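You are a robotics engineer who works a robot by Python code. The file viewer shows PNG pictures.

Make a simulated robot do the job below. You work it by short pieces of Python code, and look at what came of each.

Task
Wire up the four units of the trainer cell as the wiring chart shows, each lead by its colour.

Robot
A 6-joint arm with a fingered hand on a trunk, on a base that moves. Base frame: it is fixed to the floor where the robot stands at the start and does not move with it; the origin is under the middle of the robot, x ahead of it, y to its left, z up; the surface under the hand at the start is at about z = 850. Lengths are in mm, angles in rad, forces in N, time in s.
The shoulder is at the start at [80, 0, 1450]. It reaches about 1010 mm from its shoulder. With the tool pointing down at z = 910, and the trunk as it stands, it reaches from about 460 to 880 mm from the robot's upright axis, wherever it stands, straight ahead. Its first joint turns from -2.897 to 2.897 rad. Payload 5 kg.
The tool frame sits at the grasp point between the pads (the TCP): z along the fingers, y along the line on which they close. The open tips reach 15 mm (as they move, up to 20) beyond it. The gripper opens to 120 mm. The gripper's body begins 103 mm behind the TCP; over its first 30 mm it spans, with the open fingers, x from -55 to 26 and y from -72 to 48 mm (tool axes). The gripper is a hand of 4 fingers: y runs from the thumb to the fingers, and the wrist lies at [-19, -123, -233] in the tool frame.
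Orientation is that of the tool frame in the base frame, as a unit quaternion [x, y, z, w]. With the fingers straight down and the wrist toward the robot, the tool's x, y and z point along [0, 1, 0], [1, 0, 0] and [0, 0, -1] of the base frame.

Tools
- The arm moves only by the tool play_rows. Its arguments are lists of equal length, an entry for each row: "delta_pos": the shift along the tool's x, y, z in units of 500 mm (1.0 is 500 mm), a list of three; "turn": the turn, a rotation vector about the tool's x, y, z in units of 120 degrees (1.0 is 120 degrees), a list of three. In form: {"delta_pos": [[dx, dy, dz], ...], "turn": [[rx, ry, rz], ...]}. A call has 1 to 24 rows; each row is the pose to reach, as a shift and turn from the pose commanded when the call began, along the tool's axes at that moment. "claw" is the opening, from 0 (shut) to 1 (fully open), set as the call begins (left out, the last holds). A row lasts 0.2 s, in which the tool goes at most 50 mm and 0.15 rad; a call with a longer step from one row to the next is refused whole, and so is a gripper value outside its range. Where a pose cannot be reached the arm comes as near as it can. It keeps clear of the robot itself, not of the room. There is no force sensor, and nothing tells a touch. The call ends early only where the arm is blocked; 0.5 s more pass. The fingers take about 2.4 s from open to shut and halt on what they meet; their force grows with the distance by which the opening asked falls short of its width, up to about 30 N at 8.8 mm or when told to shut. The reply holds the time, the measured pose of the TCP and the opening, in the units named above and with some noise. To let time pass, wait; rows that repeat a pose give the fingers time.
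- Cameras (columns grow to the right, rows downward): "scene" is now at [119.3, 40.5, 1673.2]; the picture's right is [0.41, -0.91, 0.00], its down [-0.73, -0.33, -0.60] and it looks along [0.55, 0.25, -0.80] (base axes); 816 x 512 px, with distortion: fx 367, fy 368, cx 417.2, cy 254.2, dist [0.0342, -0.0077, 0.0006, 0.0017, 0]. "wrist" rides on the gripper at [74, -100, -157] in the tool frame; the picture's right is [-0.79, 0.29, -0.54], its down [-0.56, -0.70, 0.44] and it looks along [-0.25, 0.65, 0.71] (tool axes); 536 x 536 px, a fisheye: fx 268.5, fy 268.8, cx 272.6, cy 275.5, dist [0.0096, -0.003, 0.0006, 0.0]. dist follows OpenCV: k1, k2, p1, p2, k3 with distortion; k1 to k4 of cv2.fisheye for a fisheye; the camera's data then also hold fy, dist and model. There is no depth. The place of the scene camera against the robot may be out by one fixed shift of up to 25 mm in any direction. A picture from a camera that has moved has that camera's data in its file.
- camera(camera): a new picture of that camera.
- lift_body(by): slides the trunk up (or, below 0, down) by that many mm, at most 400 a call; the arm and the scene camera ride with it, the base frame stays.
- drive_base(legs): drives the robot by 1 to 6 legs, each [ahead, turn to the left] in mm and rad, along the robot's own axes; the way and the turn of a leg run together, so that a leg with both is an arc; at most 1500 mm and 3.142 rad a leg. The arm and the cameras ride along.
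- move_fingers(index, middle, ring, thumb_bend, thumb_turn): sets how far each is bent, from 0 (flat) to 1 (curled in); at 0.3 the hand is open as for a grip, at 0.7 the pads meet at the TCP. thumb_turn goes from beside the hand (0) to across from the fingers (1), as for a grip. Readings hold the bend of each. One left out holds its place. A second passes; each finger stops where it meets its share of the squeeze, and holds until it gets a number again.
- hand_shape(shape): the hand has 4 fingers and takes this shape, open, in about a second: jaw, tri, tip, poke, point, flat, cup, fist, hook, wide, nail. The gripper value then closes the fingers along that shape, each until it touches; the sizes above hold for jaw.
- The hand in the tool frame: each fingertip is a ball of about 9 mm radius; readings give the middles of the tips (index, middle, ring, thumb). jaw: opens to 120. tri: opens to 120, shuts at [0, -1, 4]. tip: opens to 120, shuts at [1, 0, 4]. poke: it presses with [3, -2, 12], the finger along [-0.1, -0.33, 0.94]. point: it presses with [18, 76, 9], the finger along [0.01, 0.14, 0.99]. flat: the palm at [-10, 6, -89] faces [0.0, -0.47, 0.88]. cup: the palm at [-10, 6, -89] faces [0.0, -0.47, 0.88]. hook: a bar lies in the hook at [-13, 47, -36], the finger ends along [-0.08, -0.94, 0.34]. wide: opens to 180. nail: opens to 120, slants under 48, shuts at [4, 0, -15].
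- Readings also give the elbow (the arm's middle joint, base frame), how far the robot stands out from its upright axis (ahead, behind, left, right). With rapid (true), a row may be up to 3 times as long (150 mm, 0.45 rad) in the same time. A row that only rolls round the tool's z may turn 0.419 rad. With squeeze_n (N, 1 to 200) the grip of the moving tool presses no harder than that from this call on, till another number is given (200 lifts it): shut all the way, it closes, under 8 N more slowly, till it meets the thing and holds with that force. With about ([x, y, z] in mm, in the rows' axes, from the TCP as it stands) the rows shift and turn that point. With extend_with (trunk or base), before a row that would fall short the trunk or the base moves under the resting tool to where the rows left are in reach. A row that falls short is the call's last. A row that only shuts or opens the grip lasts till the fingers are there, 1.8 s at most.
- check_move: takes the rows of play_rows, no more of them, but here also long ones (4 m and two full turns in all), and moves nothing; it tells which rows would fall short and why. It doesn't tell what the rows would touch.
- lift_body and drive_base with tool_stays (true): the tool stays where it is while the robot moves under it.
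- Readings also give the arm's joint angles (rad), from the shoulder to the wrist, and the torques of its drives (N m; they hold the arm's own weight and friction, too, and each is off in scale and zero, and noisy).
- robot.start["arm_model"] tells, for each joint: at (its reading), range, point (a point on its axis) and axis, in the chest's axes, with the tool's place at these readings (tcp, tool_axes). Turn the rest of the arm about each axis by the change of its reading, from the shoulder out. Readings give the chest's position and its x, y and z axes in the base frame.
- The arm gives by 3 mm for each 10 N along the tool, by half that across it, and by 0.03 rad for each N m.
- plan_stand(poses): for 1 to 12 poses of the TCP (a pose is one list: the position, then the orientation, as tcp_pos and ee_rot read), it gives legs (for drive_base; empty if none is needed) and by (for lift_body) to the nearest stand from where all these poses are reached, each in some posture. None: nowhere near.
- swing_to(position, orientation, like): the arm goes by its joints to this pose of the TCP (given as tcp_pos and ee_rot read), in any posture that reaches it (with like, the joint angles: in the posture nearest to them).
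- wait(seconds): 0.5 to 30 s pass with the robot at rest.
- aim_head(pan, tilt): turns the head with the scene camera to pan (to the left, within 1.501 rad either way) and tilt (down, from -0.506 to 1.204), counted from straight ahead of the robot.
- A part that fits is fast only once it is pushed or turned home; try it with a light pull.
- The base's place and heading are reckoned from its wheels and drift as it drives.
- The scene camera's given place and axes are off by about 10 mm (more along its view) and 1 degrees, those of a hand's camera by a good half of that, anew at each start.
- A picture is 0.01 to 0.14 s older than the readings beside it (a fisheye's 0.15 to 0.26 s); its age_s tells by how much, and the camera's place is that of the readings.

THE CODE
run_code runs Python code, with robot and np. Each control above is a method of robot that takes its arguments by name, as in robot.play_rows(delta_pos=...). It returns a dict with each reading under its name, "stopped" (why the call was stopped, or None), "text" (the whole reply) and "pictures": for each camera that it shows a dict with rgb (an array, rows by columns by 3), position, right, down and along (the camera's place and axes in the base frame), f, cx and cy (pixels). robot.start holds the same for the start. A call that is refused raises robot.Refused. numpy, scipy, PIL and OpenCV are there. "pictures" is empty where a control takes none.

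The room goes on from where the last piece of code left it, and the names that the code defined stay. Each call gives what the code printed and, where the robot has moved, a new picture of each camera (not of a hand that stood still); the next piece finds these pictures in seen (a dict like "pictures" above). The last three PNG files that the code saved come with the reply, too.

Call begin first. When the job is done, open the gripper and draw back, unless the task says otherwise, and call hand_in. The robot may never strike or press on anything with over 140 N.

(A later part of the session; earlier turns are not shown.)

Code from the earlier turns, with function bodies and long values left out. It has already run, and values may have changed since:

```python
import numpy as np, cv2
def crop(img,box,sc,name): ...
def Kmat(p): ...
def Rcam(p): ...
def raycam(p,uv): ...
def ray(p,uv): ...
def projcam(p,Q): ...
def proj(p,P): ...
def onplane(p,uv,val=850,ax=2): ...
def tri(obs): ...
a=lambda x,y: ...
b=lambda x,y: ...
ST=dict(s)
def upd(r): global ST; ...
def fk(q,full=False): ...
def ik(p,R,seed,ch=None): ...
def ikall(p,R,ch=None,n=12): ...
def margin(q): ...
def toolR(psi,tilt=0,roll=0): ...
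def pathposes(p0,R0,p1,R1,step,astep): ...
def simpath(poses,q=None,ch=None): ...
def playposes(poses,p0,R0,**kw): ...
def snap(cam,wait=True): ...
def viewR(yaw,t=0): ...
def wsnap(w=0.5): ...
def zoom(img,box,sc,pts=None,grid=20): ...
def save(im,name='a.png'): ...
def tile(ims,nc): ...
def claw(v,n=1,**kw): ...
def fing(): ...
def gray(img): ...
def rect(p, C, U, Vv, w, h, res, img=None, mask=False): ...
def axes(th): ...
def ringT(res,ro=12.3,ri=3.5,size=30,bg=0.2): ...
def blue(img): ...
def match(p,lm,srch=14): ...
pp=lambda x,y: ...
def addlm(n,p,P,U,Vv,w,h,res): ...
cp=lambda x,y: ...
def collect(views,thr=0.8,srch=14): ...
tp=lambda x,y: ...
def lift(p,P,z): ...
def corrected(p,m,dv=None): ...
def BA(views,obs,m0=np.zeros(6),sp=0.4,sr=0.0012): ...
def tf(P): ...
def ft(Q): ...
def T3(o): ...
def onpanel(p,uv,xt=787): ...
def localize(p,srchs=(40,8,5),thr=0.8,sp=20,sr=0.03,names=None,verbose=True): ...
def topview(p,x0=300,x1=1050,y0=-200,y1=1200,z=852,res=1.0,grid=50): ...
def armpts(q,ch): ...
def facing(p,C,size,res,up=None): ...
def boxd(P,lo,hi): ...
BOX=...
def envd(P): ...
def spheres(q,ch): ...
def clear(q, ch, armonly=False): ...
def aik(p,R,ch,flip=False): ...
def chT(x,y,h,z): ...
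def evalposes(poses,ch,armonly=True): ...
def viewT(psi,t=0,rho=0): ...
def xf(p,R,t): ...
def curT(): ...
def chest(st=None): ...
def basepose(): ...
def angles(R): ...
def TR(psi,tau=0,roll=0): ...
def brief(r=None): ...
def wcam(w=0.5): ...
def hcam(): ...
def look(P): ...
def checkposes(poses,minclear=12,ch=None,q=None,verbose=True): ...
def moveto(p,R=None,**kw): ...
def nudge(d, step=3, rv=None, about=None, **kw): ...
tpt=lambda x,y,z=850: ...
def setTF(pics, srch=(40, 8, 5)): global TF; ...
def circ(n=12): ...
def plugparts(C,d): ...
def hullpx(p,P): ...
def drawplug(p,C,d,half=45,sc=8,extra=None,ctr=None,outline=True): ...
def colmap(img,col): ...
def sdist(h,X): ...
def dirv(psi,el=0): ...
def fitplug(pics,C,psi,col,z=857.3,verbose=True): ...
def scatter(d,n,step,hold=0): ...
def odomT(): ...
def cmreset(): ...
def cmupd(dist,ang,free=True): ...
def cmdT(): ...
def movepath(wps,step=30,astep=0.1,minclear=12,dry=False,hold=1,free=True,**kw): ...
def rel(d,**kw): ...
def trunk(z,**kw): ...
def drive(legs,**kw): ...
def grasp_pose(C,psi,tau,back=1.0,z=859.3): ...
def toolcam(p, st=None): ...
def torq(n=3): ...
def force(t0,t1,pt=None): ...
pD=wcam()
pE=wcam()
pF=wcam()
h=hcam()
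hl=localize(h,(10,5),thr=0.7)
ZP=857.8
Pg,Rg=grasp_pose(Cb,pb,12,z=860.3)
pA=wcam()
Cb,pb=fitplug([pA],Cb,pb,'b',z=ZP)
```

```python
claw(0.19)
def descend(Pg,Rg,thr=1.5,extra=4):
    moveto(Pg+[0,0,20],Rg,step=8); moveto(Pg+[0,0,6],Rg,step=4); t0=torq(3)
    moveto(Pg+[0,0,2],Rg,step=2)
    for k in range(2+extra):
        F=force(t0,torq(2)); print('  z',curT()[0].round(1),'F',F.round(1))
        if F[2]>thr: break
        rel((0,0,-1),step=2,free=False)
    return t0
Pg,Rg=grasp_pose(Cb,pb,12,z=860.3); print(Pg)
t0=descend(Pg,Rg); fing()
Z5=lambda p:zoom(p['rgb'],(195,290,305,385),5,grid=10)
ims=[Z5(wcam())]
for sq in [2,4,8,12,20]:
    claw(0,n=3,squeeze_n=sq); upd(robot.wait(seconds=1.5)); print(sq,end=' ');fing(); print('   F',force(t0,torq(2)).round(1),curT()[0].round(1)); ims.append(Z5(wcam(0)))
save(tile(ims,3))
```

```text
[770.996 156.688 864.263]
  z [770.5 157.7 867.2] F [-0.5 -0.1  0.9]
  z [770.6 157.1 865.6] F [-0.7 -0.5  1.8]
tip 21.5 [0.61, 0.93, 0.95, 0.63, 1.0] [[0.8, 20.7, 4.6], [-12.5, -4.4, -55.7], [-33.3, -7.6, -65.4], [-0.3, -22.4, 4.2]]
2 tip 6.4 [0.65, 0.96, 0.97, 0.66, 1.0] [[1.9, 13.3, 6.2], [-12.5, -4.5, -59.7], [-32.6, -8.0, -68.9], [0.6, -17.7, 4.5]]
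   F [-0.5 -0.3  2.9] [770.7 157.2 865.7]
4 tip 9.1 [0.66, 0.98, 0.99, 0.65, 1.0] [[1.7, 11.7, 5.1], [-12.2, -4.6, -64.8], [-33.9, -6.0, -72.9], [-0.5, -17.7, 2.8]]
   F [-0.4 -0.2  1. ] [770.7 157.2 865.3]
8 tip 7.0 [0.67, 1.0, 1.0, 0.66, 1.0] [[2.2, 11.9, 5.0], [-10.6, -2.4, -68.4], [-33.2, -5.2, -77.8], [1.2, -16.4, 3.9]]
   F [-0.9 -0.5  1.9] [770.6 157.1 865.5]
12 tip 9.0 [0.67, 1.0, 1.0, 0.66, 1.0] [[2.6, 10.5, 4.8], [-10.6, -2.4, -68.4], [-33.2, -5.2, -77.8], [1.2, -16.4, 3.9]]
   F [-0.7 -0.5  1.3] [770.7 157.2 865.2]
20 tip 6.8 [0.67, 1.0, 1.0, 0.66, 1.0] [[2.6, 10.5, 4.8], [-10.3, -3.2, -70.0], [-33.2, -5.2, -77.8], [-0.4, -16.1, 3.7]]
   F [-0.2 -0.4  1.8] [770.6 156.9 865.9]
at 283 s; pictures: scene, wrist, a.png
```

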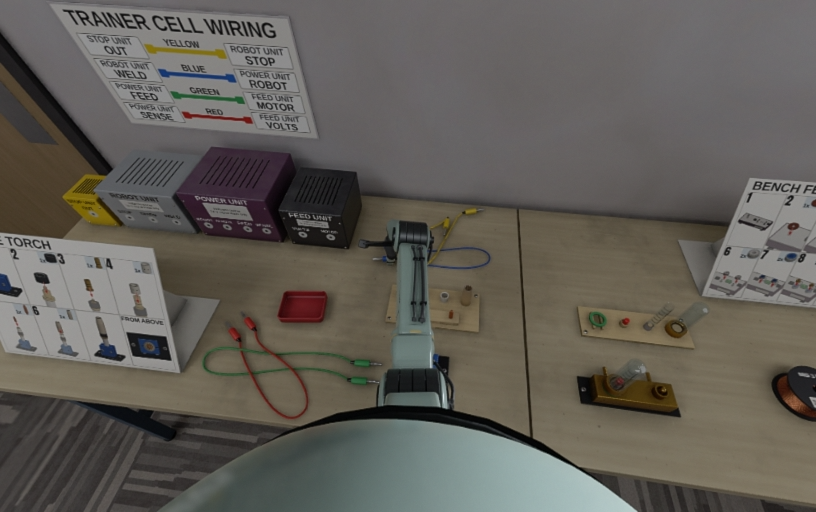

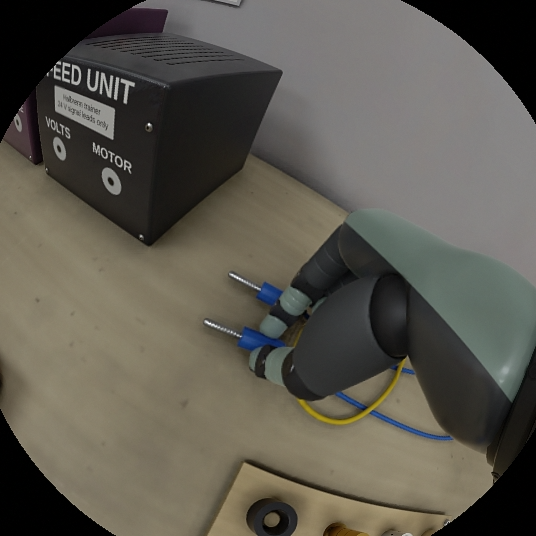

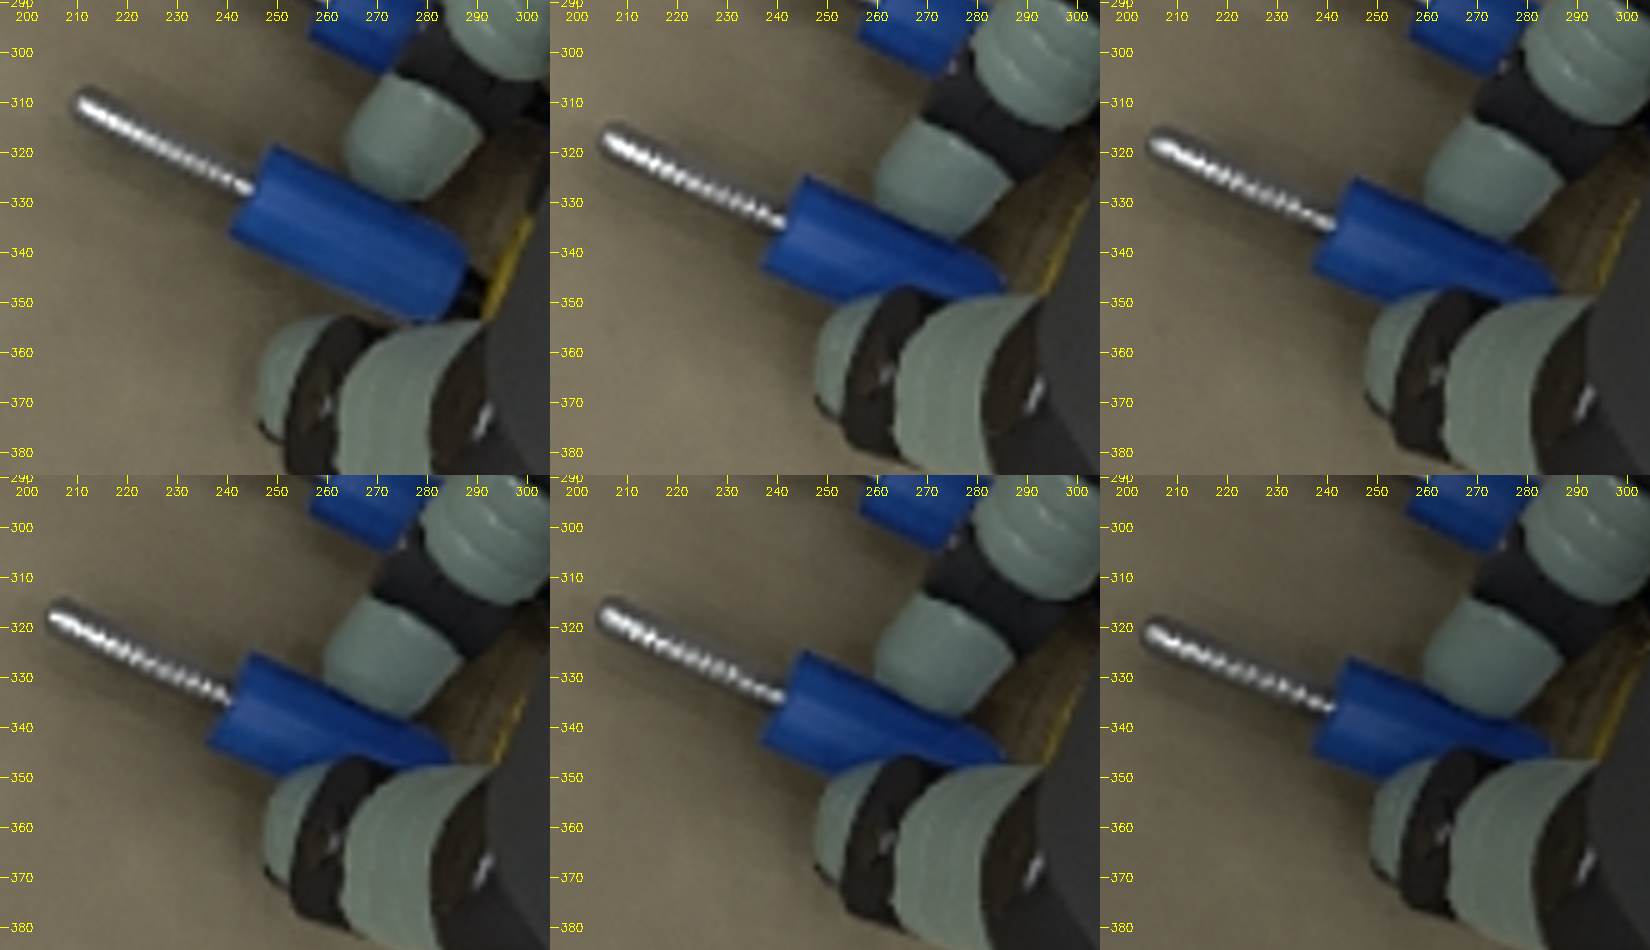

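```python
claw(0.19,n=3); upd(robot.wait(seconds=0.5)); rel((-2,0,0),step=2,free=False)
claw(0,n=3,squeeze_n=8); upd(robot.wait(seconds=1.0)); fing()
rel((0,0,8),step=3); rel((-25,0,0),step=5); fing()
ims=[Z5(wcam())]
for k in range(5):
    upd(robot.wait(seconds=20)); fing(); ims.append(Z5(wcam(0)))
save(tile(ims,3))
```

```text
tip 8.8 [0.66, 1.0, 1.0, 0.66, 1.0] [[2.0, 11.9, 4.9], [-11.0, -2.8, -69.0], [-32.6, -4.5, -78.0], [-1.0, -17.0, 3.7]]
check BAD (-6.5, 'board', 'hand7') margin 0.99 jump 0.02 [-0.15  0.35  0.    1.33  0.15 -1.02  0.09]
tip 8.7 [0.66, 1.0, 1.0, 0.66, 1.0] [[2.0, 11.9, 4.9], [-11.0, -2.8, -69.0], [-32.6, -4.5, -78.0], [-1.0, -17.0, 3.7]]
tip 10.0 [0.67, 1.0, 1.0, 0.65, 1.0] [[2.0, 11.9, 4.9], [-11.0, -2.8, -69.0], [-32.6, -4.5, -78.0], [0.6, -17.0, 2.8]]
tip 10.0 [0.67, 1.0, 1.0, 0.65, 1.0] [[2.0, 11.9, 4.9], [-11.0, -2.8, -69.0], [-32.6, -4.5, -78.0], [-0.6, -16.8, 2.9]]
tip 9.3 [0.67, 1.0, 1.0, 0.66, 1.0] [[2.0, 11.9, 4.9], [-11.0, -2.8, -69.0], [-32.6, -4.5, -78.0], [-0.6, -16.8, 2.9]]
tip 10.0 [0.66, 1.0, 1.0, 0.66, 1.0] [[1.9, 12.9, 4.8], [-11.0, -2.8, -69.0], [-32.6, -4.5, -78.0], [-0.2, -15.8, 3.6]]
tip 10.0 [0.66, 1.0, 1.0, 0.66, 1.0] [[1.9, 12.9, 4.8], [-11.0, -2.8, -69.0], [-32.6, -4.5, -78.0], [-0.2, -15.8, 3.6]]
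at 390 s; pictures: scene, wrist, a.png
```

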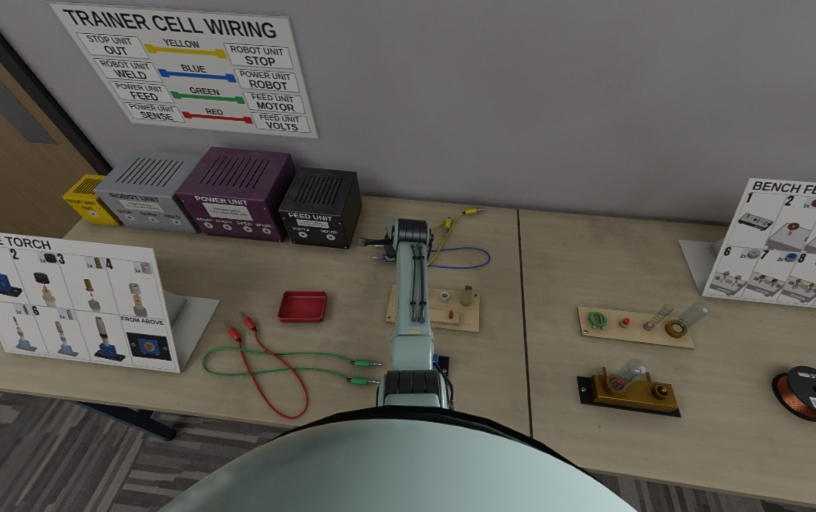

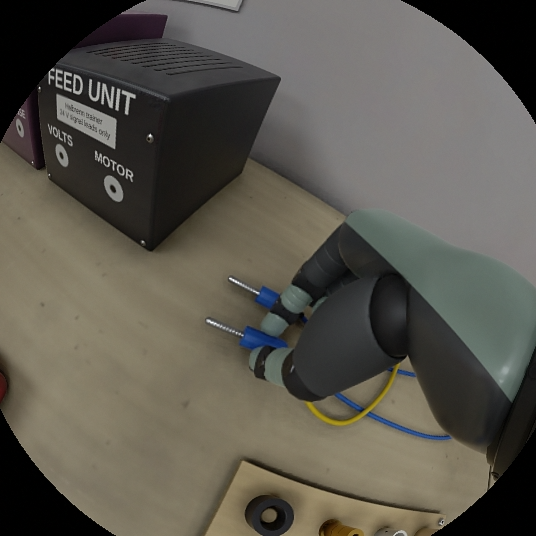

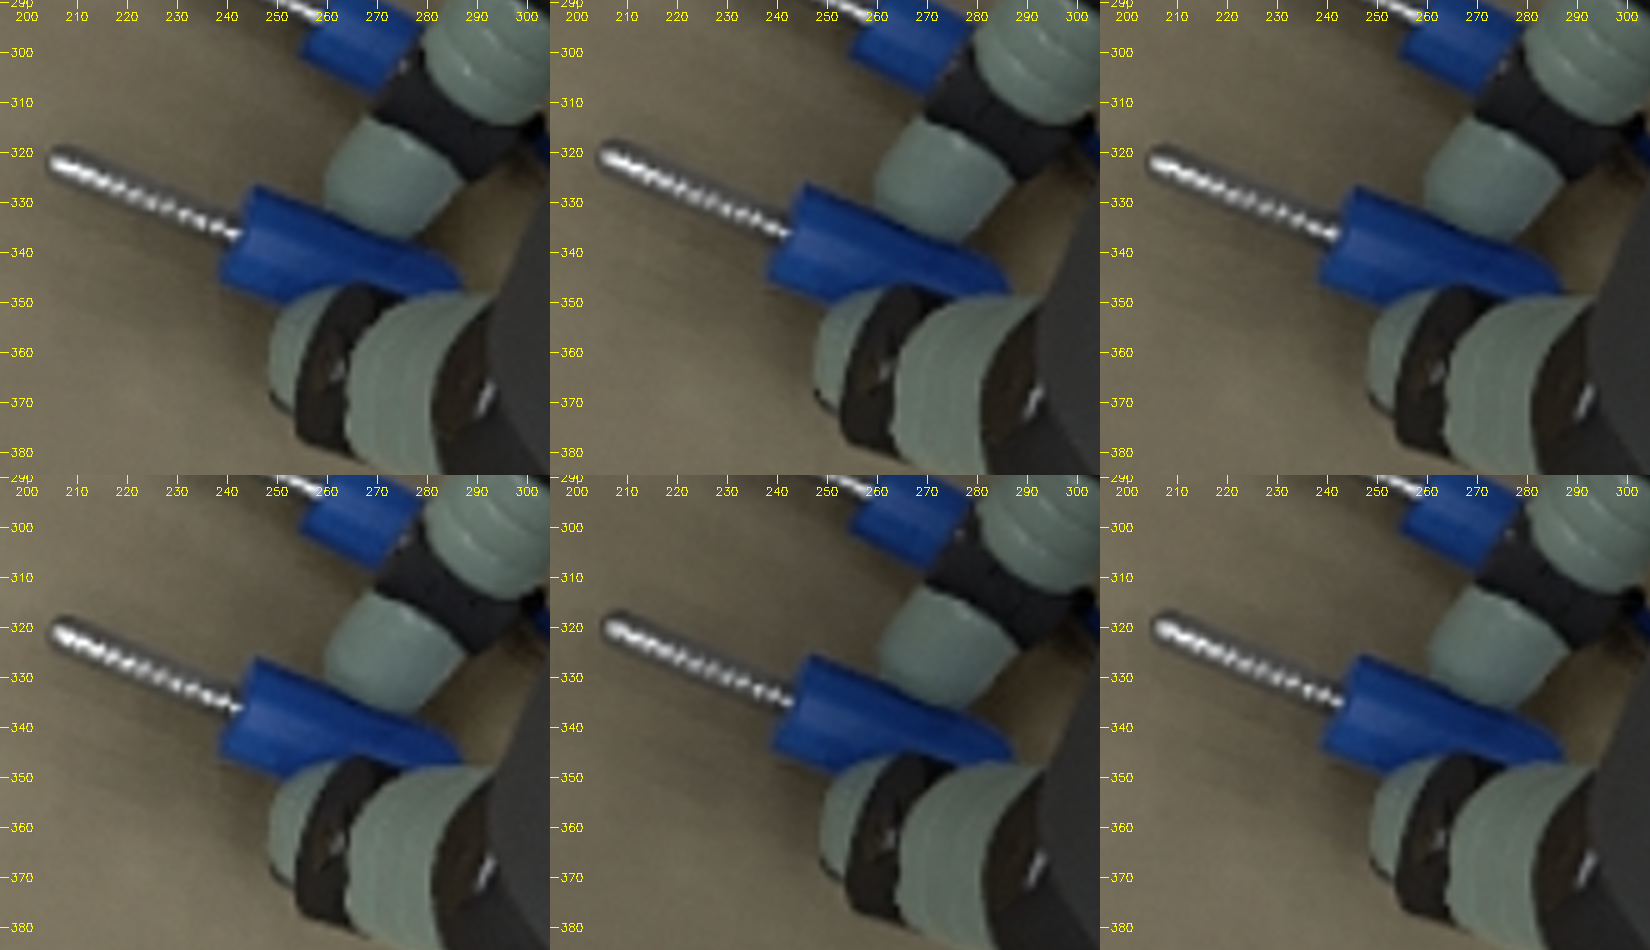

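```python
BOX['board']=((572,-98,850),(685,137,900)); BOX['nozzle']=((635,-80,850),(670,-45,935))
rel((-20,45,3),step=5); rel((0,0,-9),step=3,free=False); brief()
claw(0.22,n=3); upd(robot.wait(seconds=0.5)); rel((0,-20,60),step=10)
pA=wcam(); Cb,pb=fitplug([pA],(748,205),95,'b',z=ZP)
upd(robot.hand_shape(shape='nail')); claw(0.22); upd(robot.wait(seconds=0.8)); fing()
pA=wcam(); save(drawplug(pA,Cb,dirv(np.radians(pb)),70,6))
```

```text
t 393.7 tcp [749.1 201.7 868. ] psi,tau,roll [95.4 11.9 -0.2] q [-0.236, 0.387, 0.0, 1.25, 0.093, -0.969, 0.185] grip 10.0 base [  36.3    -0.65    0.   1469.82]
plug b [744.4 203.  102. ] rms 0.11
nail 26.8 [0.71, 0.93, 0.95, 0.48, 1.0] [[4.6, 23.3, -15.1], [-12.5, -4.2, -56.5], [-33.2, -8.1, -65.8], [3.8, -23.1, -15.8]]
at 403 s; pictures: scene, wrist, a.png
```

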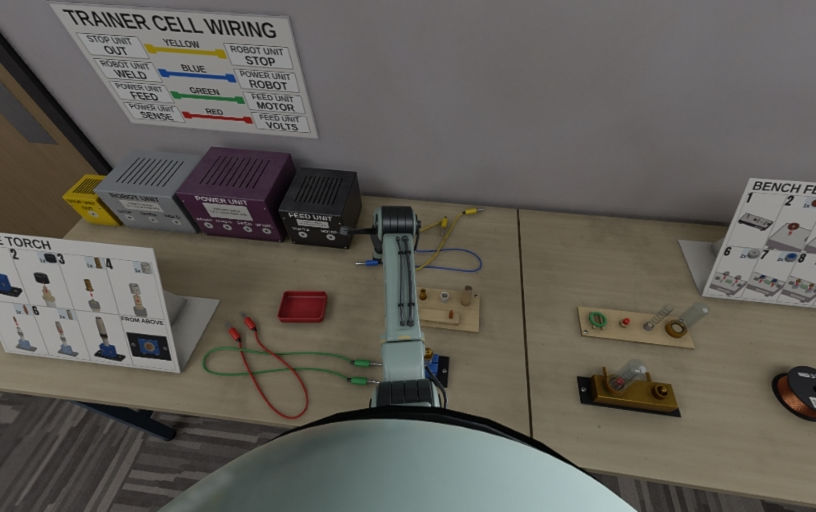

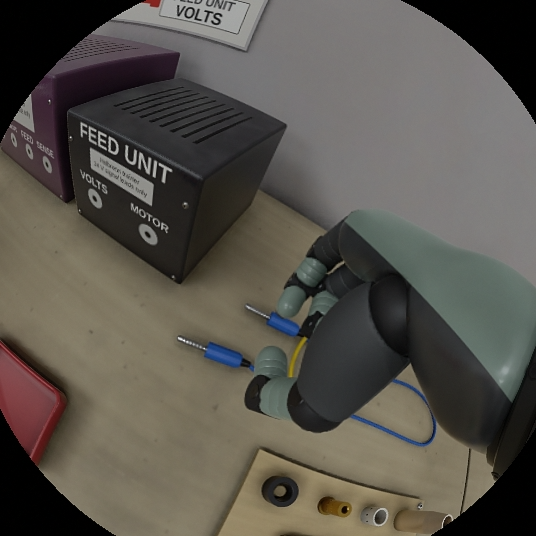

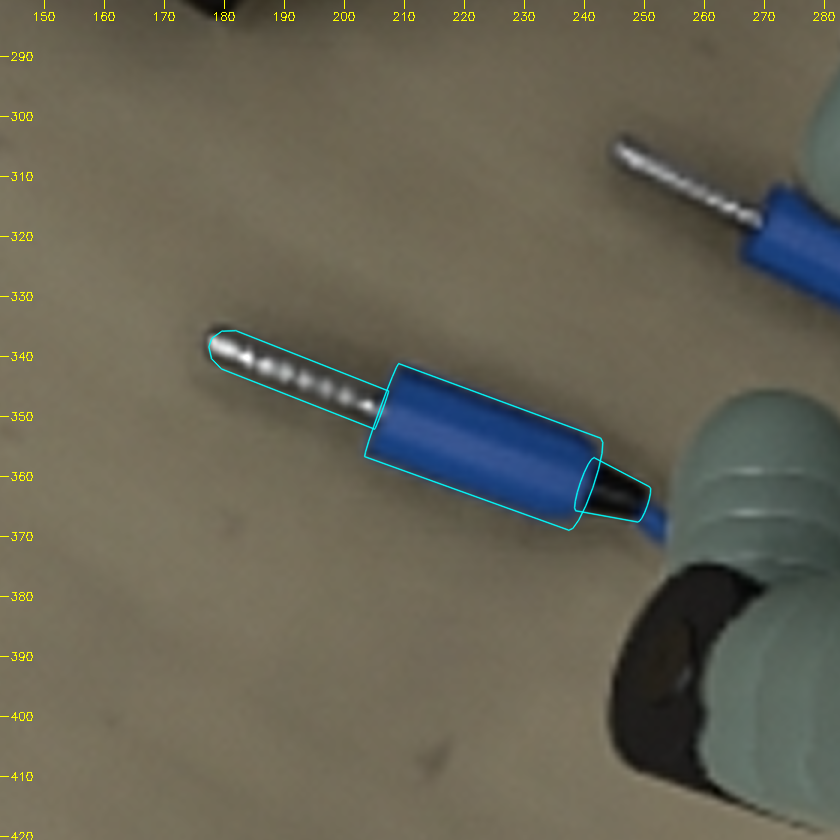

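```python
PC=np.array([4,0,-15.5])
Pg,Rg=grasp_pose(Cb,pb,8,z=862.5); print(Pg)
def descend(Pg,Rg,thr=1.5,extra=4,minclear=-2):
    moveto(Pg+[0,0,20],Rg,step=8,minclear=minclear); moveto(Pg+[0,0,7],Rg,step=4,minclear=minclear); t0=torq(4)
    moveto(Pg+[0,0,2],Rg,step=2,minclear=minclear)
    for k in range(2+extra):
        F=force(t0,torq(2)); print('  z',curT()[0].round(1),'F',F.round(1))
        if F[2]>thr: break
        rel((0,0,-1),step=2,free=False,minclear=minclear)
    return t0
t0=descend(Pg,Rg,extra=6); fing()
Z5=lambda p:zoom(p['rgb'],(195,285,305,380),5,grid=10)
ims=[Z5(wcam())]
claw(0,n=3,squeeze_n=5); upd(robot.wait(seconds=1.5)); fing(); print('   F',force(t0,torq(2)).round(1),curT()[0].round(1)); ims.append(Z5(wcam(0)))
rel((0,0,12),step=4,minclear=-5); fing(); ims.append(Z5(wcam()))
save(tile(ims,3))
```

```text
[744.98  200.299 846.594]
  z [744.3 199.9 849.4] F [ 0.9  0.3 -1.4]
  z [745.4 199.3 848.1] F [ 0.   0.  -0.4]
  z [745.4 201.5 845.3] F [ 0.1  0.1 -0.6]
  z [745.3 201.5 845.2] F [-0.3  0.1  0.3]
  z [745.9 200.2 844.4] F [ 0.5  0.4 -1.3]
  z [745.8 200.2 844.4] F [-0.   0.1 -0.2]
  z [744.9 200.3 842.6] F [-0.3 -0.4  1.4]
  z [745.3 200.5 842.7] F [-0.3  0.1  2.9]
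nail 26.1 [0.71, 0.93, 0.95, 0.48, 1.0] [[3.5, 21.7, -14.8], [-12.5, -4.2, -56.5], [-33.2, -8.1, -65.8], [2.5, -22.6, -17.2]]
nail 10.8 [0.74, 1.0, 1.0, 0.48, 1.0] [[4.6, 12.9, -14.8], [-11.2, -2.7, -68.0], [-32.9, -7.0, -76.1], [3.1, -18.0, -16.7]]
   F [ 0.  -0.2  3.1] [745.  200.2 842.5]
nail 10.6 [0.74, 1.0, 1.0, 0.48, 1.0] [[4.6, 12.9, -14.8], [-11.2, -2.7, -68.0], [-33.3, -5.7, -76.2], [4.2, -18.8, -17.1]]
at 422 s; pictures: scene, wrist, a.png
```

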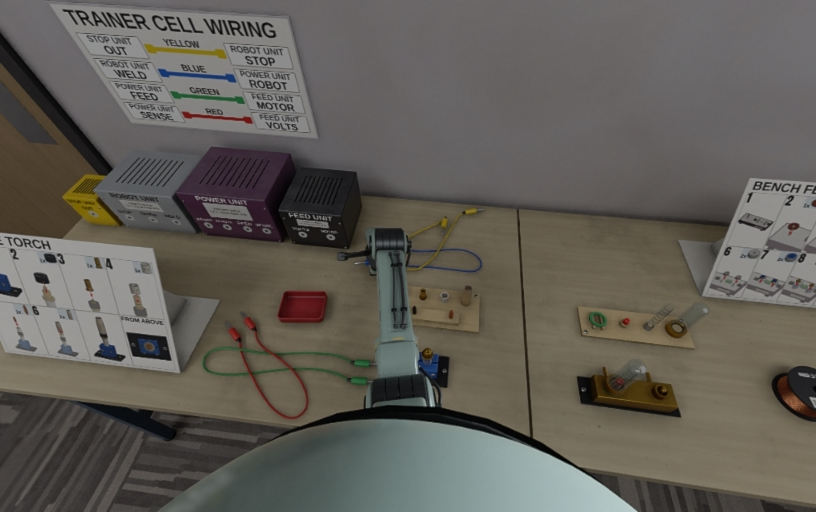

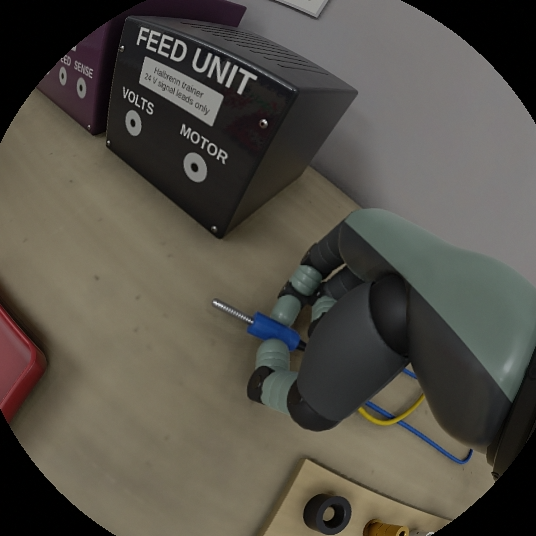

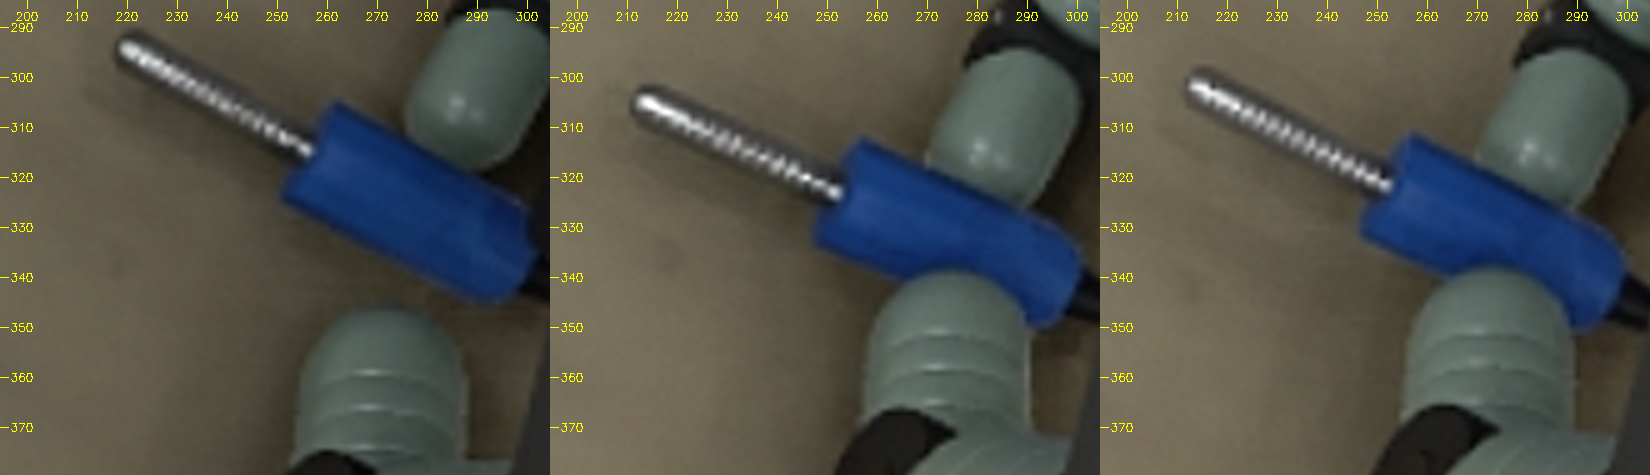

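```python
ims=[]
for sq in [10,18,30]:
    claw(0,n=3,squeeze_n=sq); upd(robot.wait(seconds=2)); print(sq,end=' ');fing(); ims.append(Z5(wcam(0)))
    for k in range(2):
        upd(robot.wait(seconds=25)); fing(); ims.append(Z5(wcam(0)))
save(tile(ims,3))
```

```text
10 nail 9.1 [0.74, 1.0, 1.0, 0.48, 1.0] [[4.8, 12.0, -13.6], [-11.4, -3.7, -68.5], [-32.0, -4.8, -77.9], [3.5, -16.7, -16.5]]
nail 8.6 [0.74, 1.0, 1.0, 0.48, 1.0] [[6.4, 12.1, -13.6], [-11.4, -3.7, -68.5], [-32.0, -4.8, -77.9], [3.5, -16.7, -16.5]]
nail 8.6 [0.74, 1.0, 1.0, 0.48, 1.0] [[6.4, 12.1, -13.6], [-11.4, -3.7, -68.5], [-32.0, -4.8, -77.9], [3.5, -16.7, -16.5]]
18 nail 7.6 [0.74, 1.0, 1.0, 0.48, 1.0] [[5.5, 11.9, -14.8], [-11.4, -3.7, -68.5], [-32.0, -4.8, -77.9], [4.9, -17.1, -16.1]]
nail 7.4 [0.74, 1.0, 1.0, 0.48, 1.0] [[5.0, 12.1, -14.5], [-11.4, -3.7, -68.5], [-32.0, -4.8, -77.9], [3.5, -16.5, -15.6]]
nail 7.4 [0.74, 1.0, 1.0, 0.48, 1.0] [[5.0, 12.1, -14.5], [-11.4, -3.7, -68.5], [-32.0, -4.8, -77.9], [3.5, -16.5, -15.6]]
30 nail 6.9 [0.74, 1.0, 1.0, 0.48, 1.0] [[5.7, 11.9, -14.3], [-11.4, -3.7, -68.5], [-32.0, -4.8, -77.9], [2.5, -14.4, -17.1]]
nail 6.8 [0.75, 1.0, 1.0, 0.48, 1.0] [[4.8, 11.4, -15.7], [-11.4, -3.7, -68.5], [-32.0, -4.8, -77.9], [2.6, -16.1, -16.1]]
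nail 6.4 [0.74, 1.0, 1.0, 0.48, 1.0] [[4.8, 11.5, -14.5], [-11.4, -3.7, -68.5], [-32.0, -4.8, -77.9], [1.3, -14.2, -17.2]]
at 580 s; pictures: scene, wrist, a.png
```

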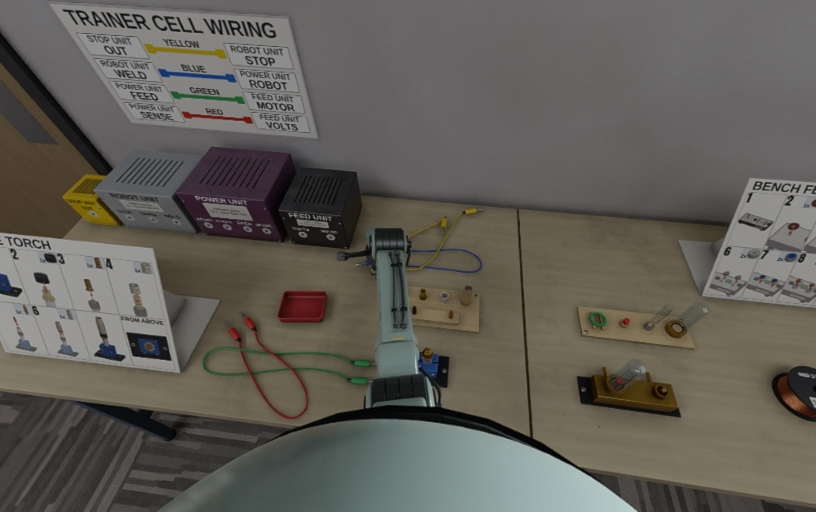

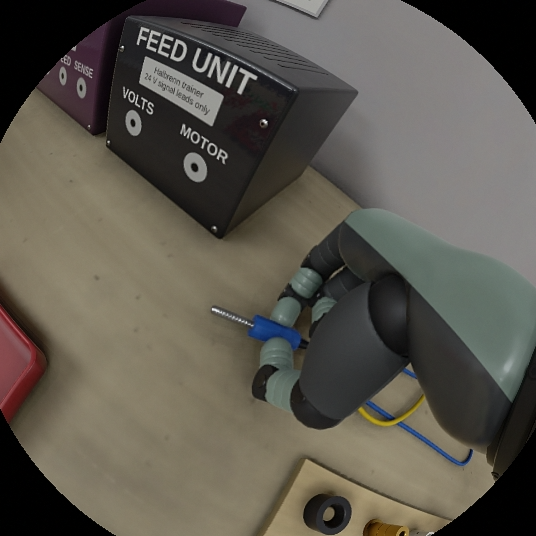

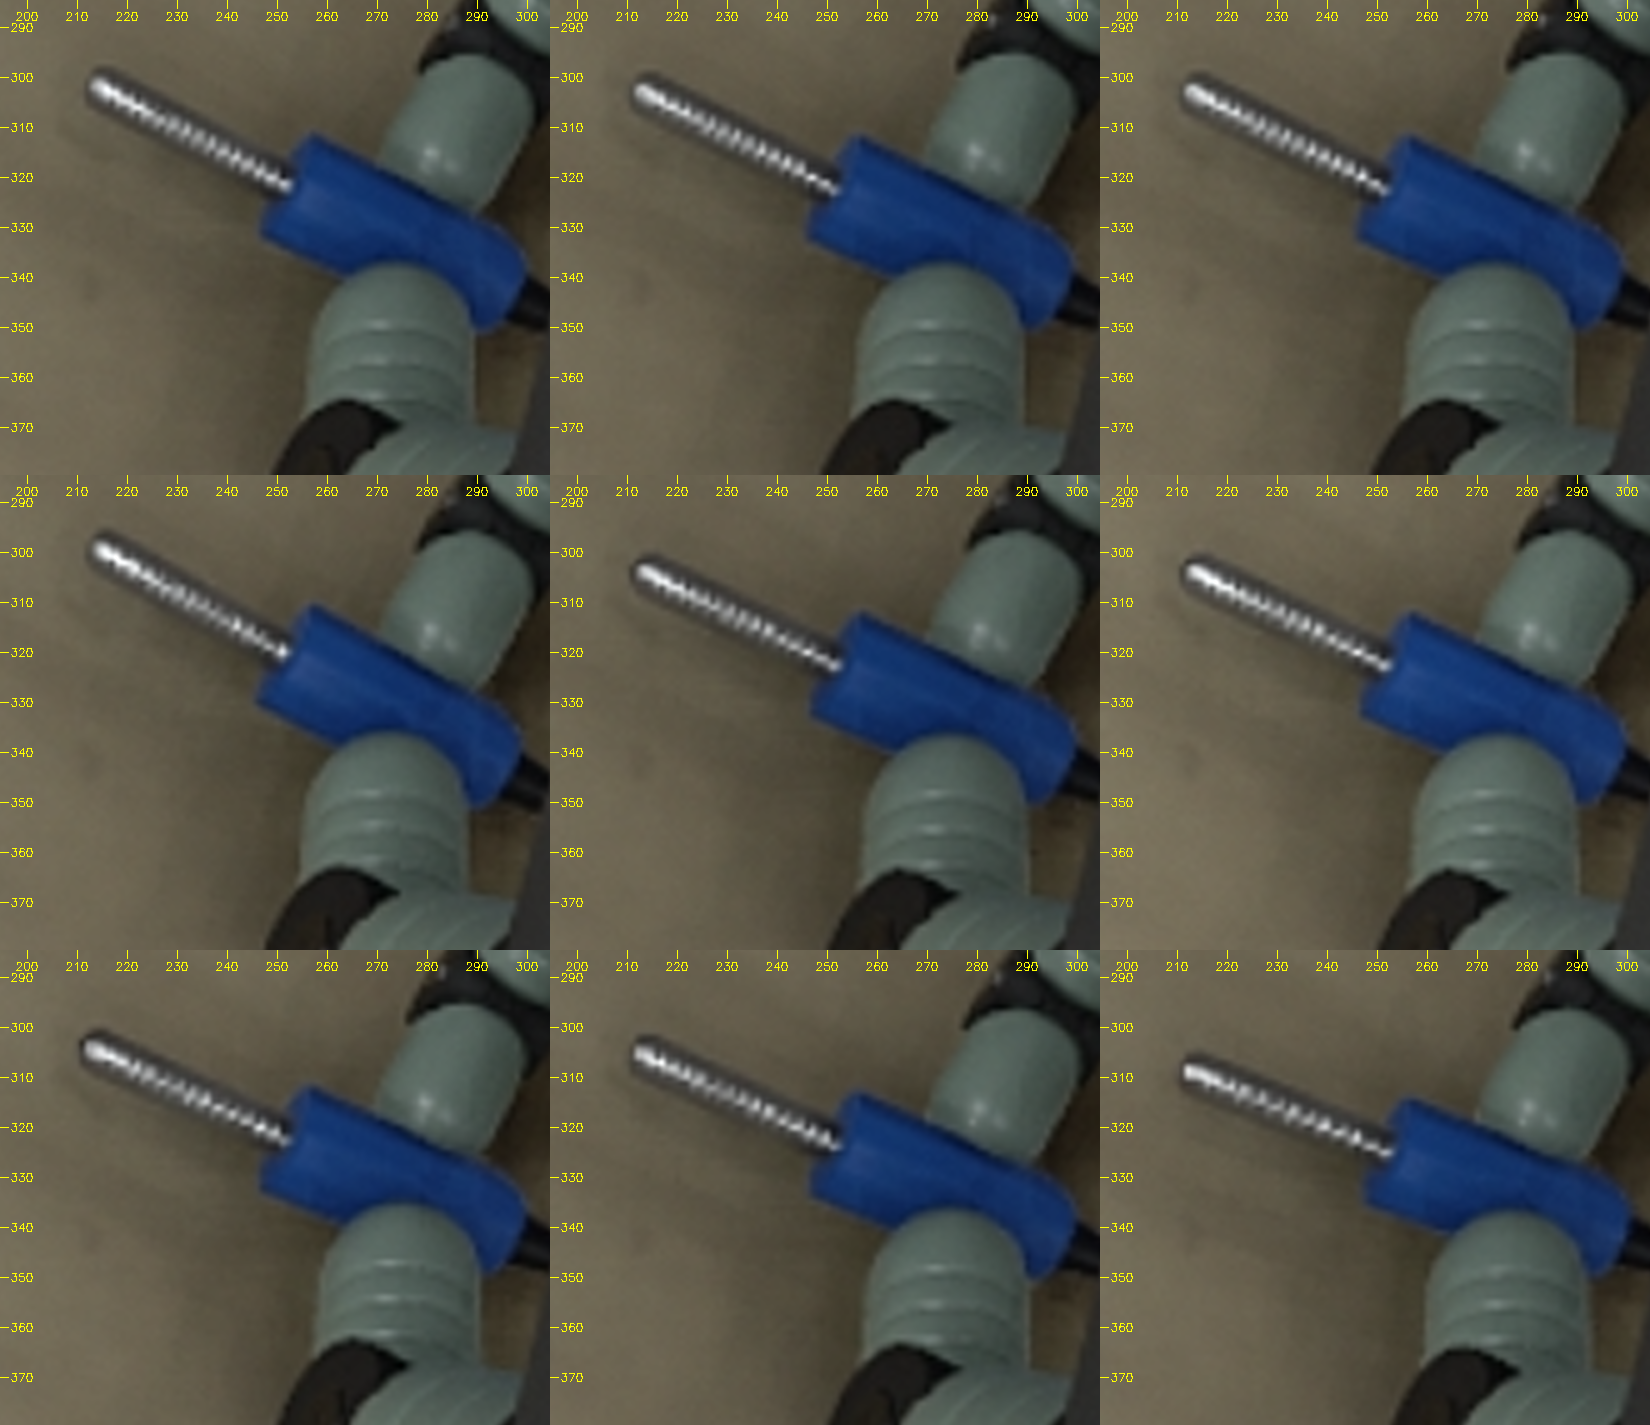

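```python
claw(0,n=2,squeeze_n=10)
rel((0,0,-10.5),step=3,free=False,minclear=-5); claw(0.24,n=3); upd(robot.wait(seconds=0.5)); rel((0,0,50),step=8,minclear=-5)
moveto((700,200,1000),TR(95,0,0)); trunk(1555)
for psi,tau,roll in [(90,0,35),(200,10,-20),(220,0,-40),(230,0,-50),(-40,0,-40),(-60,-10,-50)]:
    for P in [(600,200,1000),(520,250,1000),(450,250,1050)]:
        R=TR(psi,tau,roll); q=aik(np.array(P,float),R,chest()); print(psi,tau,roll,P,None if q is None else (q.round(2),clear(q,chest())),(R@np.array([-0.25,0.65,0.71])).round(2))
```

```text
90 0 35 (600, 200, 1000) (array([-0.34,  0.45,  0.  ,  1.41, -0.01, -1.82,  0.33]), (110.8, 'board', 'hand10')) [ 0.13 -0.25 -0.95]
90 0 35 (520, 250, 1000) (array([-0.49,  0.32,  0.  ,  1.61, -0.02, -1.9 ,  0.48]), (122.3, 'tray', 'hand10')) [ 0.13 -0.25 -0.95]
90 0 35 (450, 250, 1050) (array([-0.56,  0.22,  0.  ,  1.91, -0.02, -2.1 ,  0.55]), (161.3, 'torch', 'hand12')) [ 0.13 -0.25 -0.95]
200 10 -20 (600, 200, 1000) (array([-0.07,  0.65,  0.  ,  0.8 ,  0.92, -1.87, -1.73]), (102.8, 'board', 'hand8')) [-0.18  0.85 -0.48]
200 10 -20 (520, 250, 1000) (array([-0.17,  0.4 ,  0.  ,  1.22,  0.99, -1.89, -1.52]), (125.0, 'board', 'hand8')) [-0.18  0.85 -0.48]
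200 10 -20 (450, 250, 1050) (array([-0.19,  0.23,  0.  ,  1.62,  1.07, -1.98, -1.3 ]), (155.3, 'torch', 'hand8')) [-0.18  0.85 -0.48]
220 0 -40 (600, 200, 1000) None [-0.42  0.89 -0.13]
220 0 -40 (520, 250, 1000) (array([-0.13,  0.64,  0.  ,  0.59,  1.13, -2.  , -2.08]), (98.9, 'torch', 'hand15')) [-0.42  0.89 -0.13]
220 0 -40 (450, 250, 1050) (array([-0.15,  0.34,  0.  ,  1.25,  1.32, -2.11, -1.69]), (123.1, 'torch', 'hand15')) [-0.42  0.89 -0.13]
230 0 -50 (600, 200, 1000) None [-0.58  0.81  0.04]
230 0 -50 (520, 250, 1000) None [-0.58  0.81  0.04]
230 0 -50 (450, 250, 1050) (array([-0.18,  0.5 ,  0.  ,  0.86,  1.33, -2.23, -1.88]), (98.4, 'torch', 'hand15')) [-0.58  0.81  0.04]
-40 0 -40 (600, 200, 1000) None [-0.8  -0.57 -0.13]
-40 0 -40 (520, 250, 1000) None [-0.8  -0.57 -0.13]
-40 0 -40 (450, 250, 1050) None [-0.8  -0.57 -0.13]
-60 -10 -50 (600, 200, 1000) None [-0.98 -0.14  0.08]
-60 -10 -50 (520, 250, 1000) None [-0.98 -0.14  0.08]
-60 -10 -50 (450, 250, 1050) None [-0.98 -0.14  0.08]
at 591 s; pictures: scene, wrist
```

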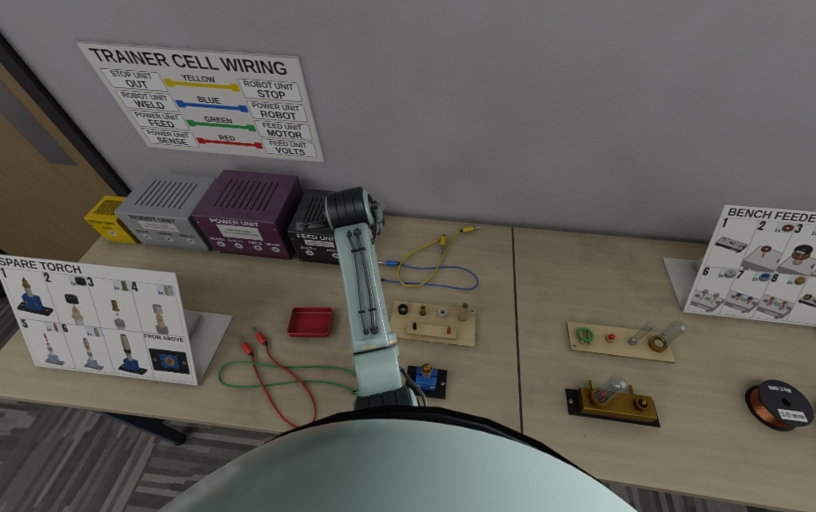

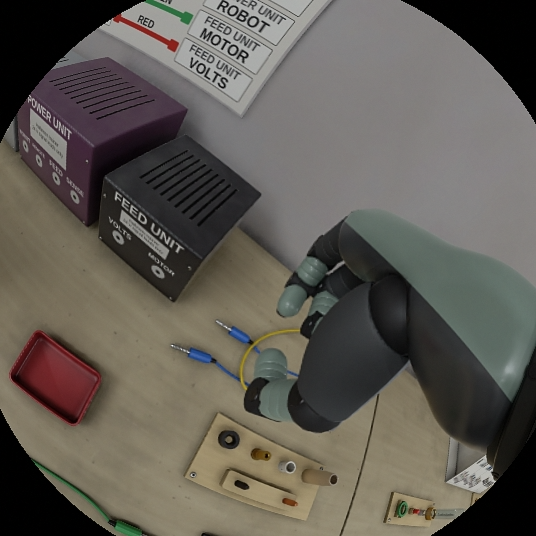

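```python
moveto((470,230,985),TR(70,0,32),step=30); pA=wcam(); brief()
moveto((400,330,985),TR(40,-10,25),step=30); pB=wcam(); brief()
save(tile([zoom(p['rgb'],(0,250,536,536),2.5) for p in (pA,pB)],1))
```

```text
t 593.7 tcp [468.6 233.2 985. ] psi,tau,roll [69.6  0.1 32.1] q [-0.52, 0.127, 0.0, 1.834, -0.07, -1.904, 0.852] grip 29.8 base [  35.03   -0.88    0.   1552.82]
check BAD (115.4, 'torch', 'hand12') margin -0.09 jump 0.15 [-0.88  0.22  0.    1.71 -0.22 -2.1   1.57]
t 594.2 tcp [468.6 233.2 985. ] psi,tau,roll [69.6  0.1 32.1] q [-0.52, 0.127, 0.0, 1.834, -0.07, -1.904, 0.852] grip 29.8 base [  34.94   -0.76    0.   1552.82]
at 594 s; pictures: scene, wrist, a.png
```

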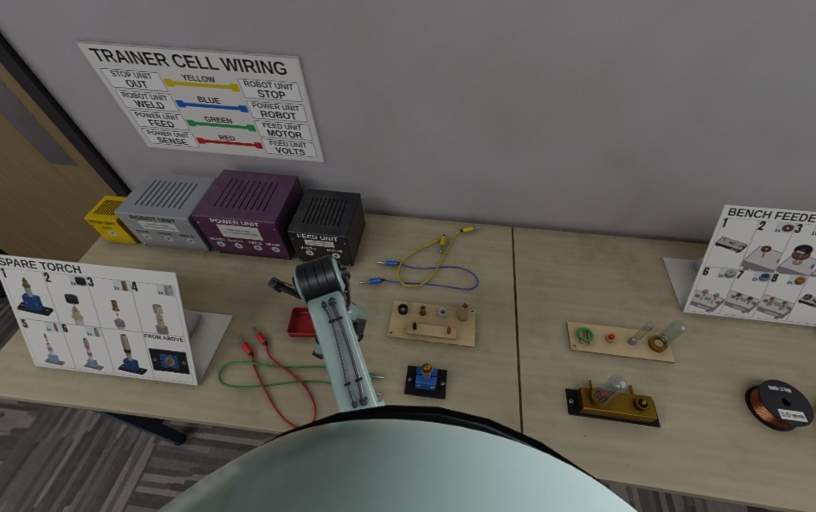

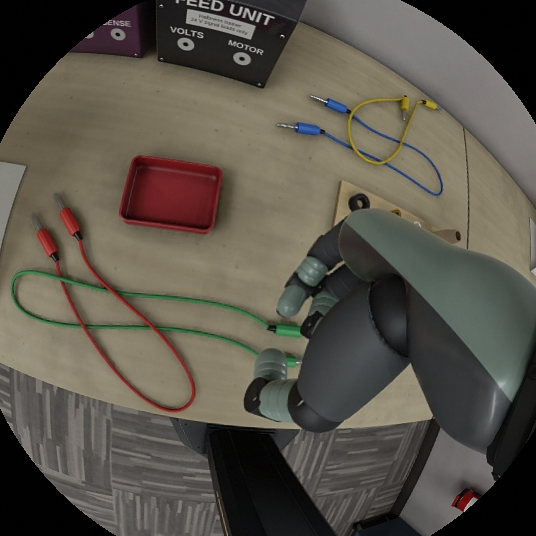

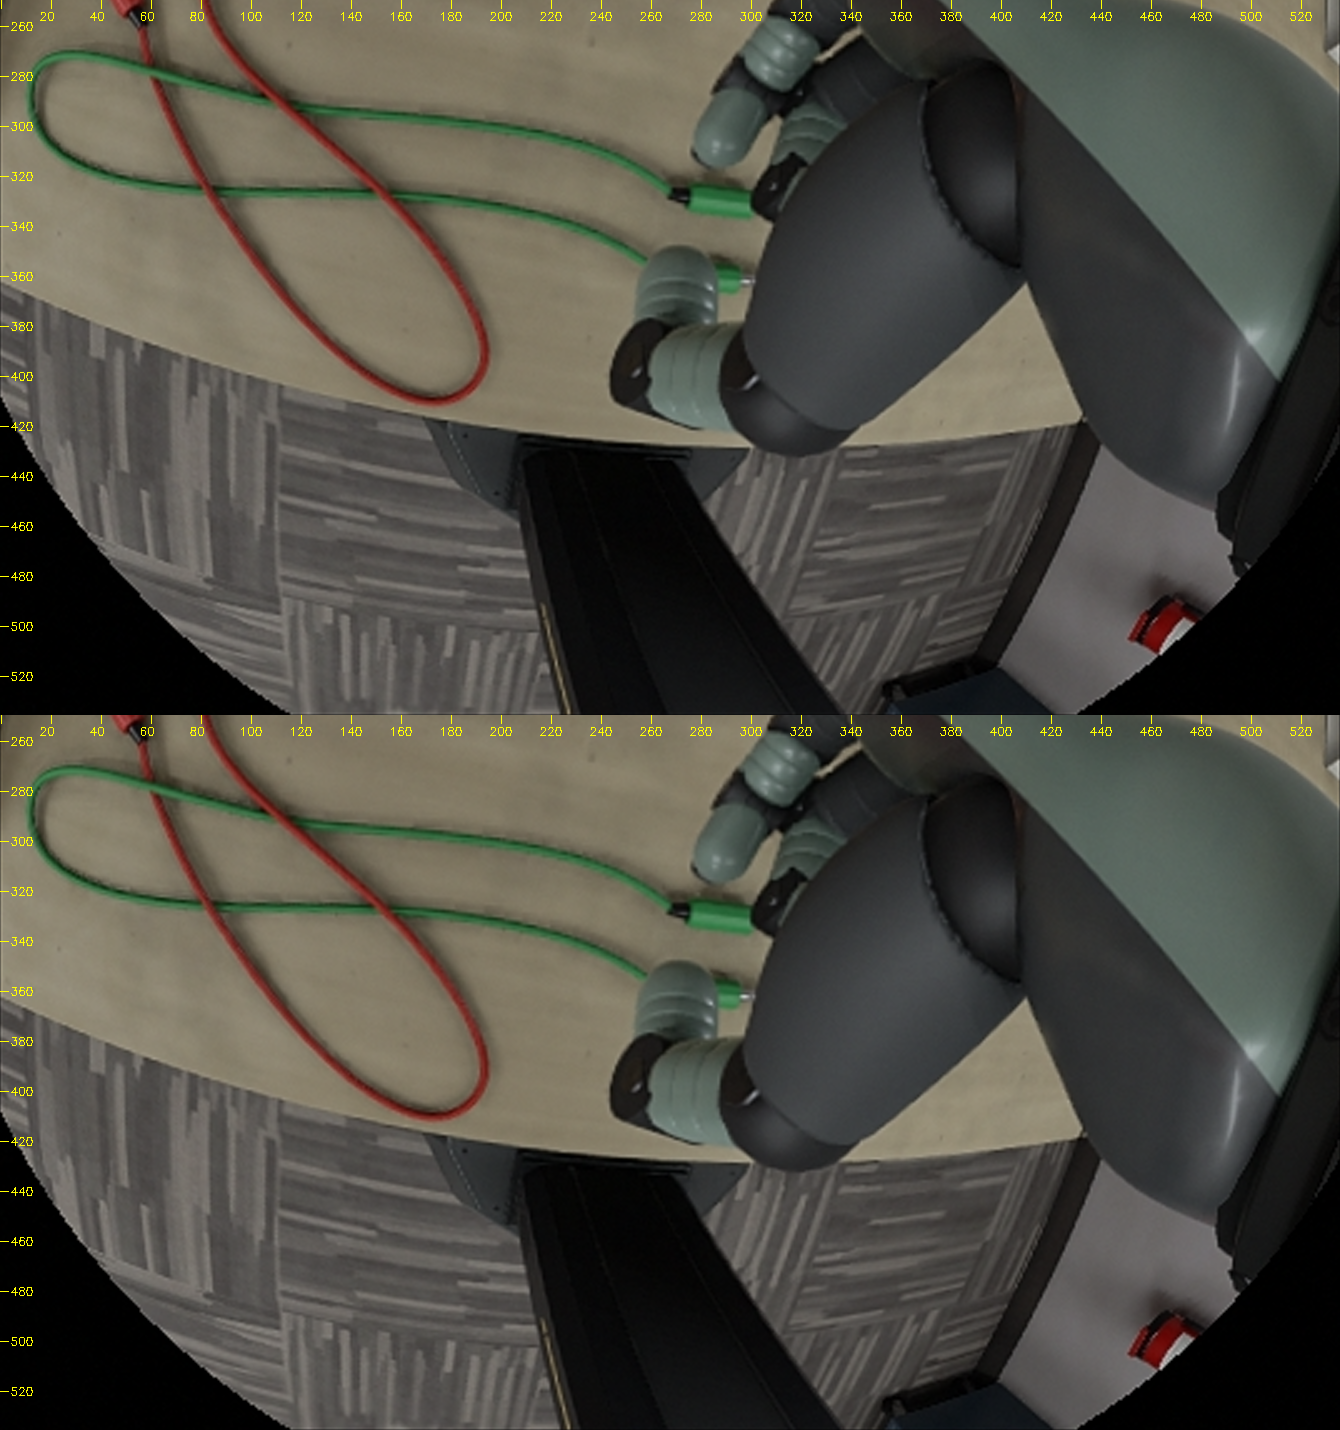

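```python
o=pA['position'];bp=basepose()
for uvl,uvr in [((211,433),(272,434)),((233,530),(332,530))]:
    dl,dr=ray(pA,uvl),ray(pA,uvr); sl,sr=dl[1]/dl[0],dr[1]/dr[0]
    x=o[0]+(2*bp[1]-2*o[1])/(sl+sr); print('front x',x-bp[0],'half width',o[1]+sl*(x-o[0])-bp[1],'z',o[2]+dl[2]/dl[0]*(x-o[0]))
moveto((740,60,1020),TR(90,5,0),step=30); pA=wcam()
C1,p1=fitplug([pA],(920,11),180,'y',z=ZP); C2,p2=fitplug([pA],(982,-62),-70,'y',z=ZP)
moveto((800,-60,980),TR(90,10,0),step=30); pB=wcam()
save(tile([topview(p,840,1020,-120,120,ZP,0.3) for p in (pA,pB)],2))
for psi,tau in [(0,8),(0,0),(180,0),(180,-10)]:
    Pg,Rg=grasp_pose(C1,psi,tau,z=858.5,back=0)
    for bx,by,h in [(35,0,0),(65,0,0),(130,280,-0.3),(170,300,-0.3),(200,320,-0.3)]:
        res=[(evalposes([(Pg,Rg)],chT(bx,by,h,bz),True)[:2],bz) for bz in (1300,1350,1400,1450,1500)]
        res=[r for r in res if r[0][1]>0.05]; print(psi,tau,bx,by,res[-2:])
```

```text
front x -73.48007089815945 half width 124.35130189135697 z 288.68460963477503
front x -87.01615111883126 half width 123.32379548205631 z 737.2179862628159
plug y [918.8  20.6 177.5] rms 0.25
plug y [1157.1 -137.3  -31.2] rms 0.55
0 8 35 0 []
0 8 65 0 []
0 8 130 280 [(((102.4, 'feed', 'fore'), np.float64(0.4414143794395306)), 1350), (((102.6, 'wall', 'wrist'), np.float64(0.1536592640362096)), 1400)]
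0 8 170 300 [(((100.4, 'feed', 'fore'), np.float64(0.5436586464429627)), 1400), (((102.6, 'wall', 'wrist'), np.float64(0.28041474198866984)), 1450)]
0 8 200 320 [(((102.6, 'wall', 'wrist'), np.float64(0.5134611458125034)), 1450), (((102.6, 'wall', 'wrist'), np.float64(0.16600409367817437)), 1500)]
0 0 35 0 []
0 0 65 0 []
0 0 130 280 [(((72.6, 'wall', 'wrist'), np.float64(0.34464070434214183)), 1300)]
0 0 170 300 [(((72.6, 'wall', 'wrist'), np.float64(0.514828004923565)), 1350), (((72.6, 'wall', 'wrist'), np.float64(0.2888653828742403)), 1400)]
0 0 200 320 [(((72.6, 'wall', 'wrist'), np.float64(0.5300492129797176)), 1400), (((72.6, 'wall', 'wrist'), np.float64(0.2633256971392159)), 1450)]
180 0 35 0 []
180 0 65 0 []
180 0 130 280 []
180 0 170 300 []
180 0 200 320 []
180 -10 35 0 []
180 -10 65 0 []
180 -10 130 280 []
180 -10 170 300 []
180 -10 200 320 []
at 600 s; pictures: scene, wrist, a.png
```

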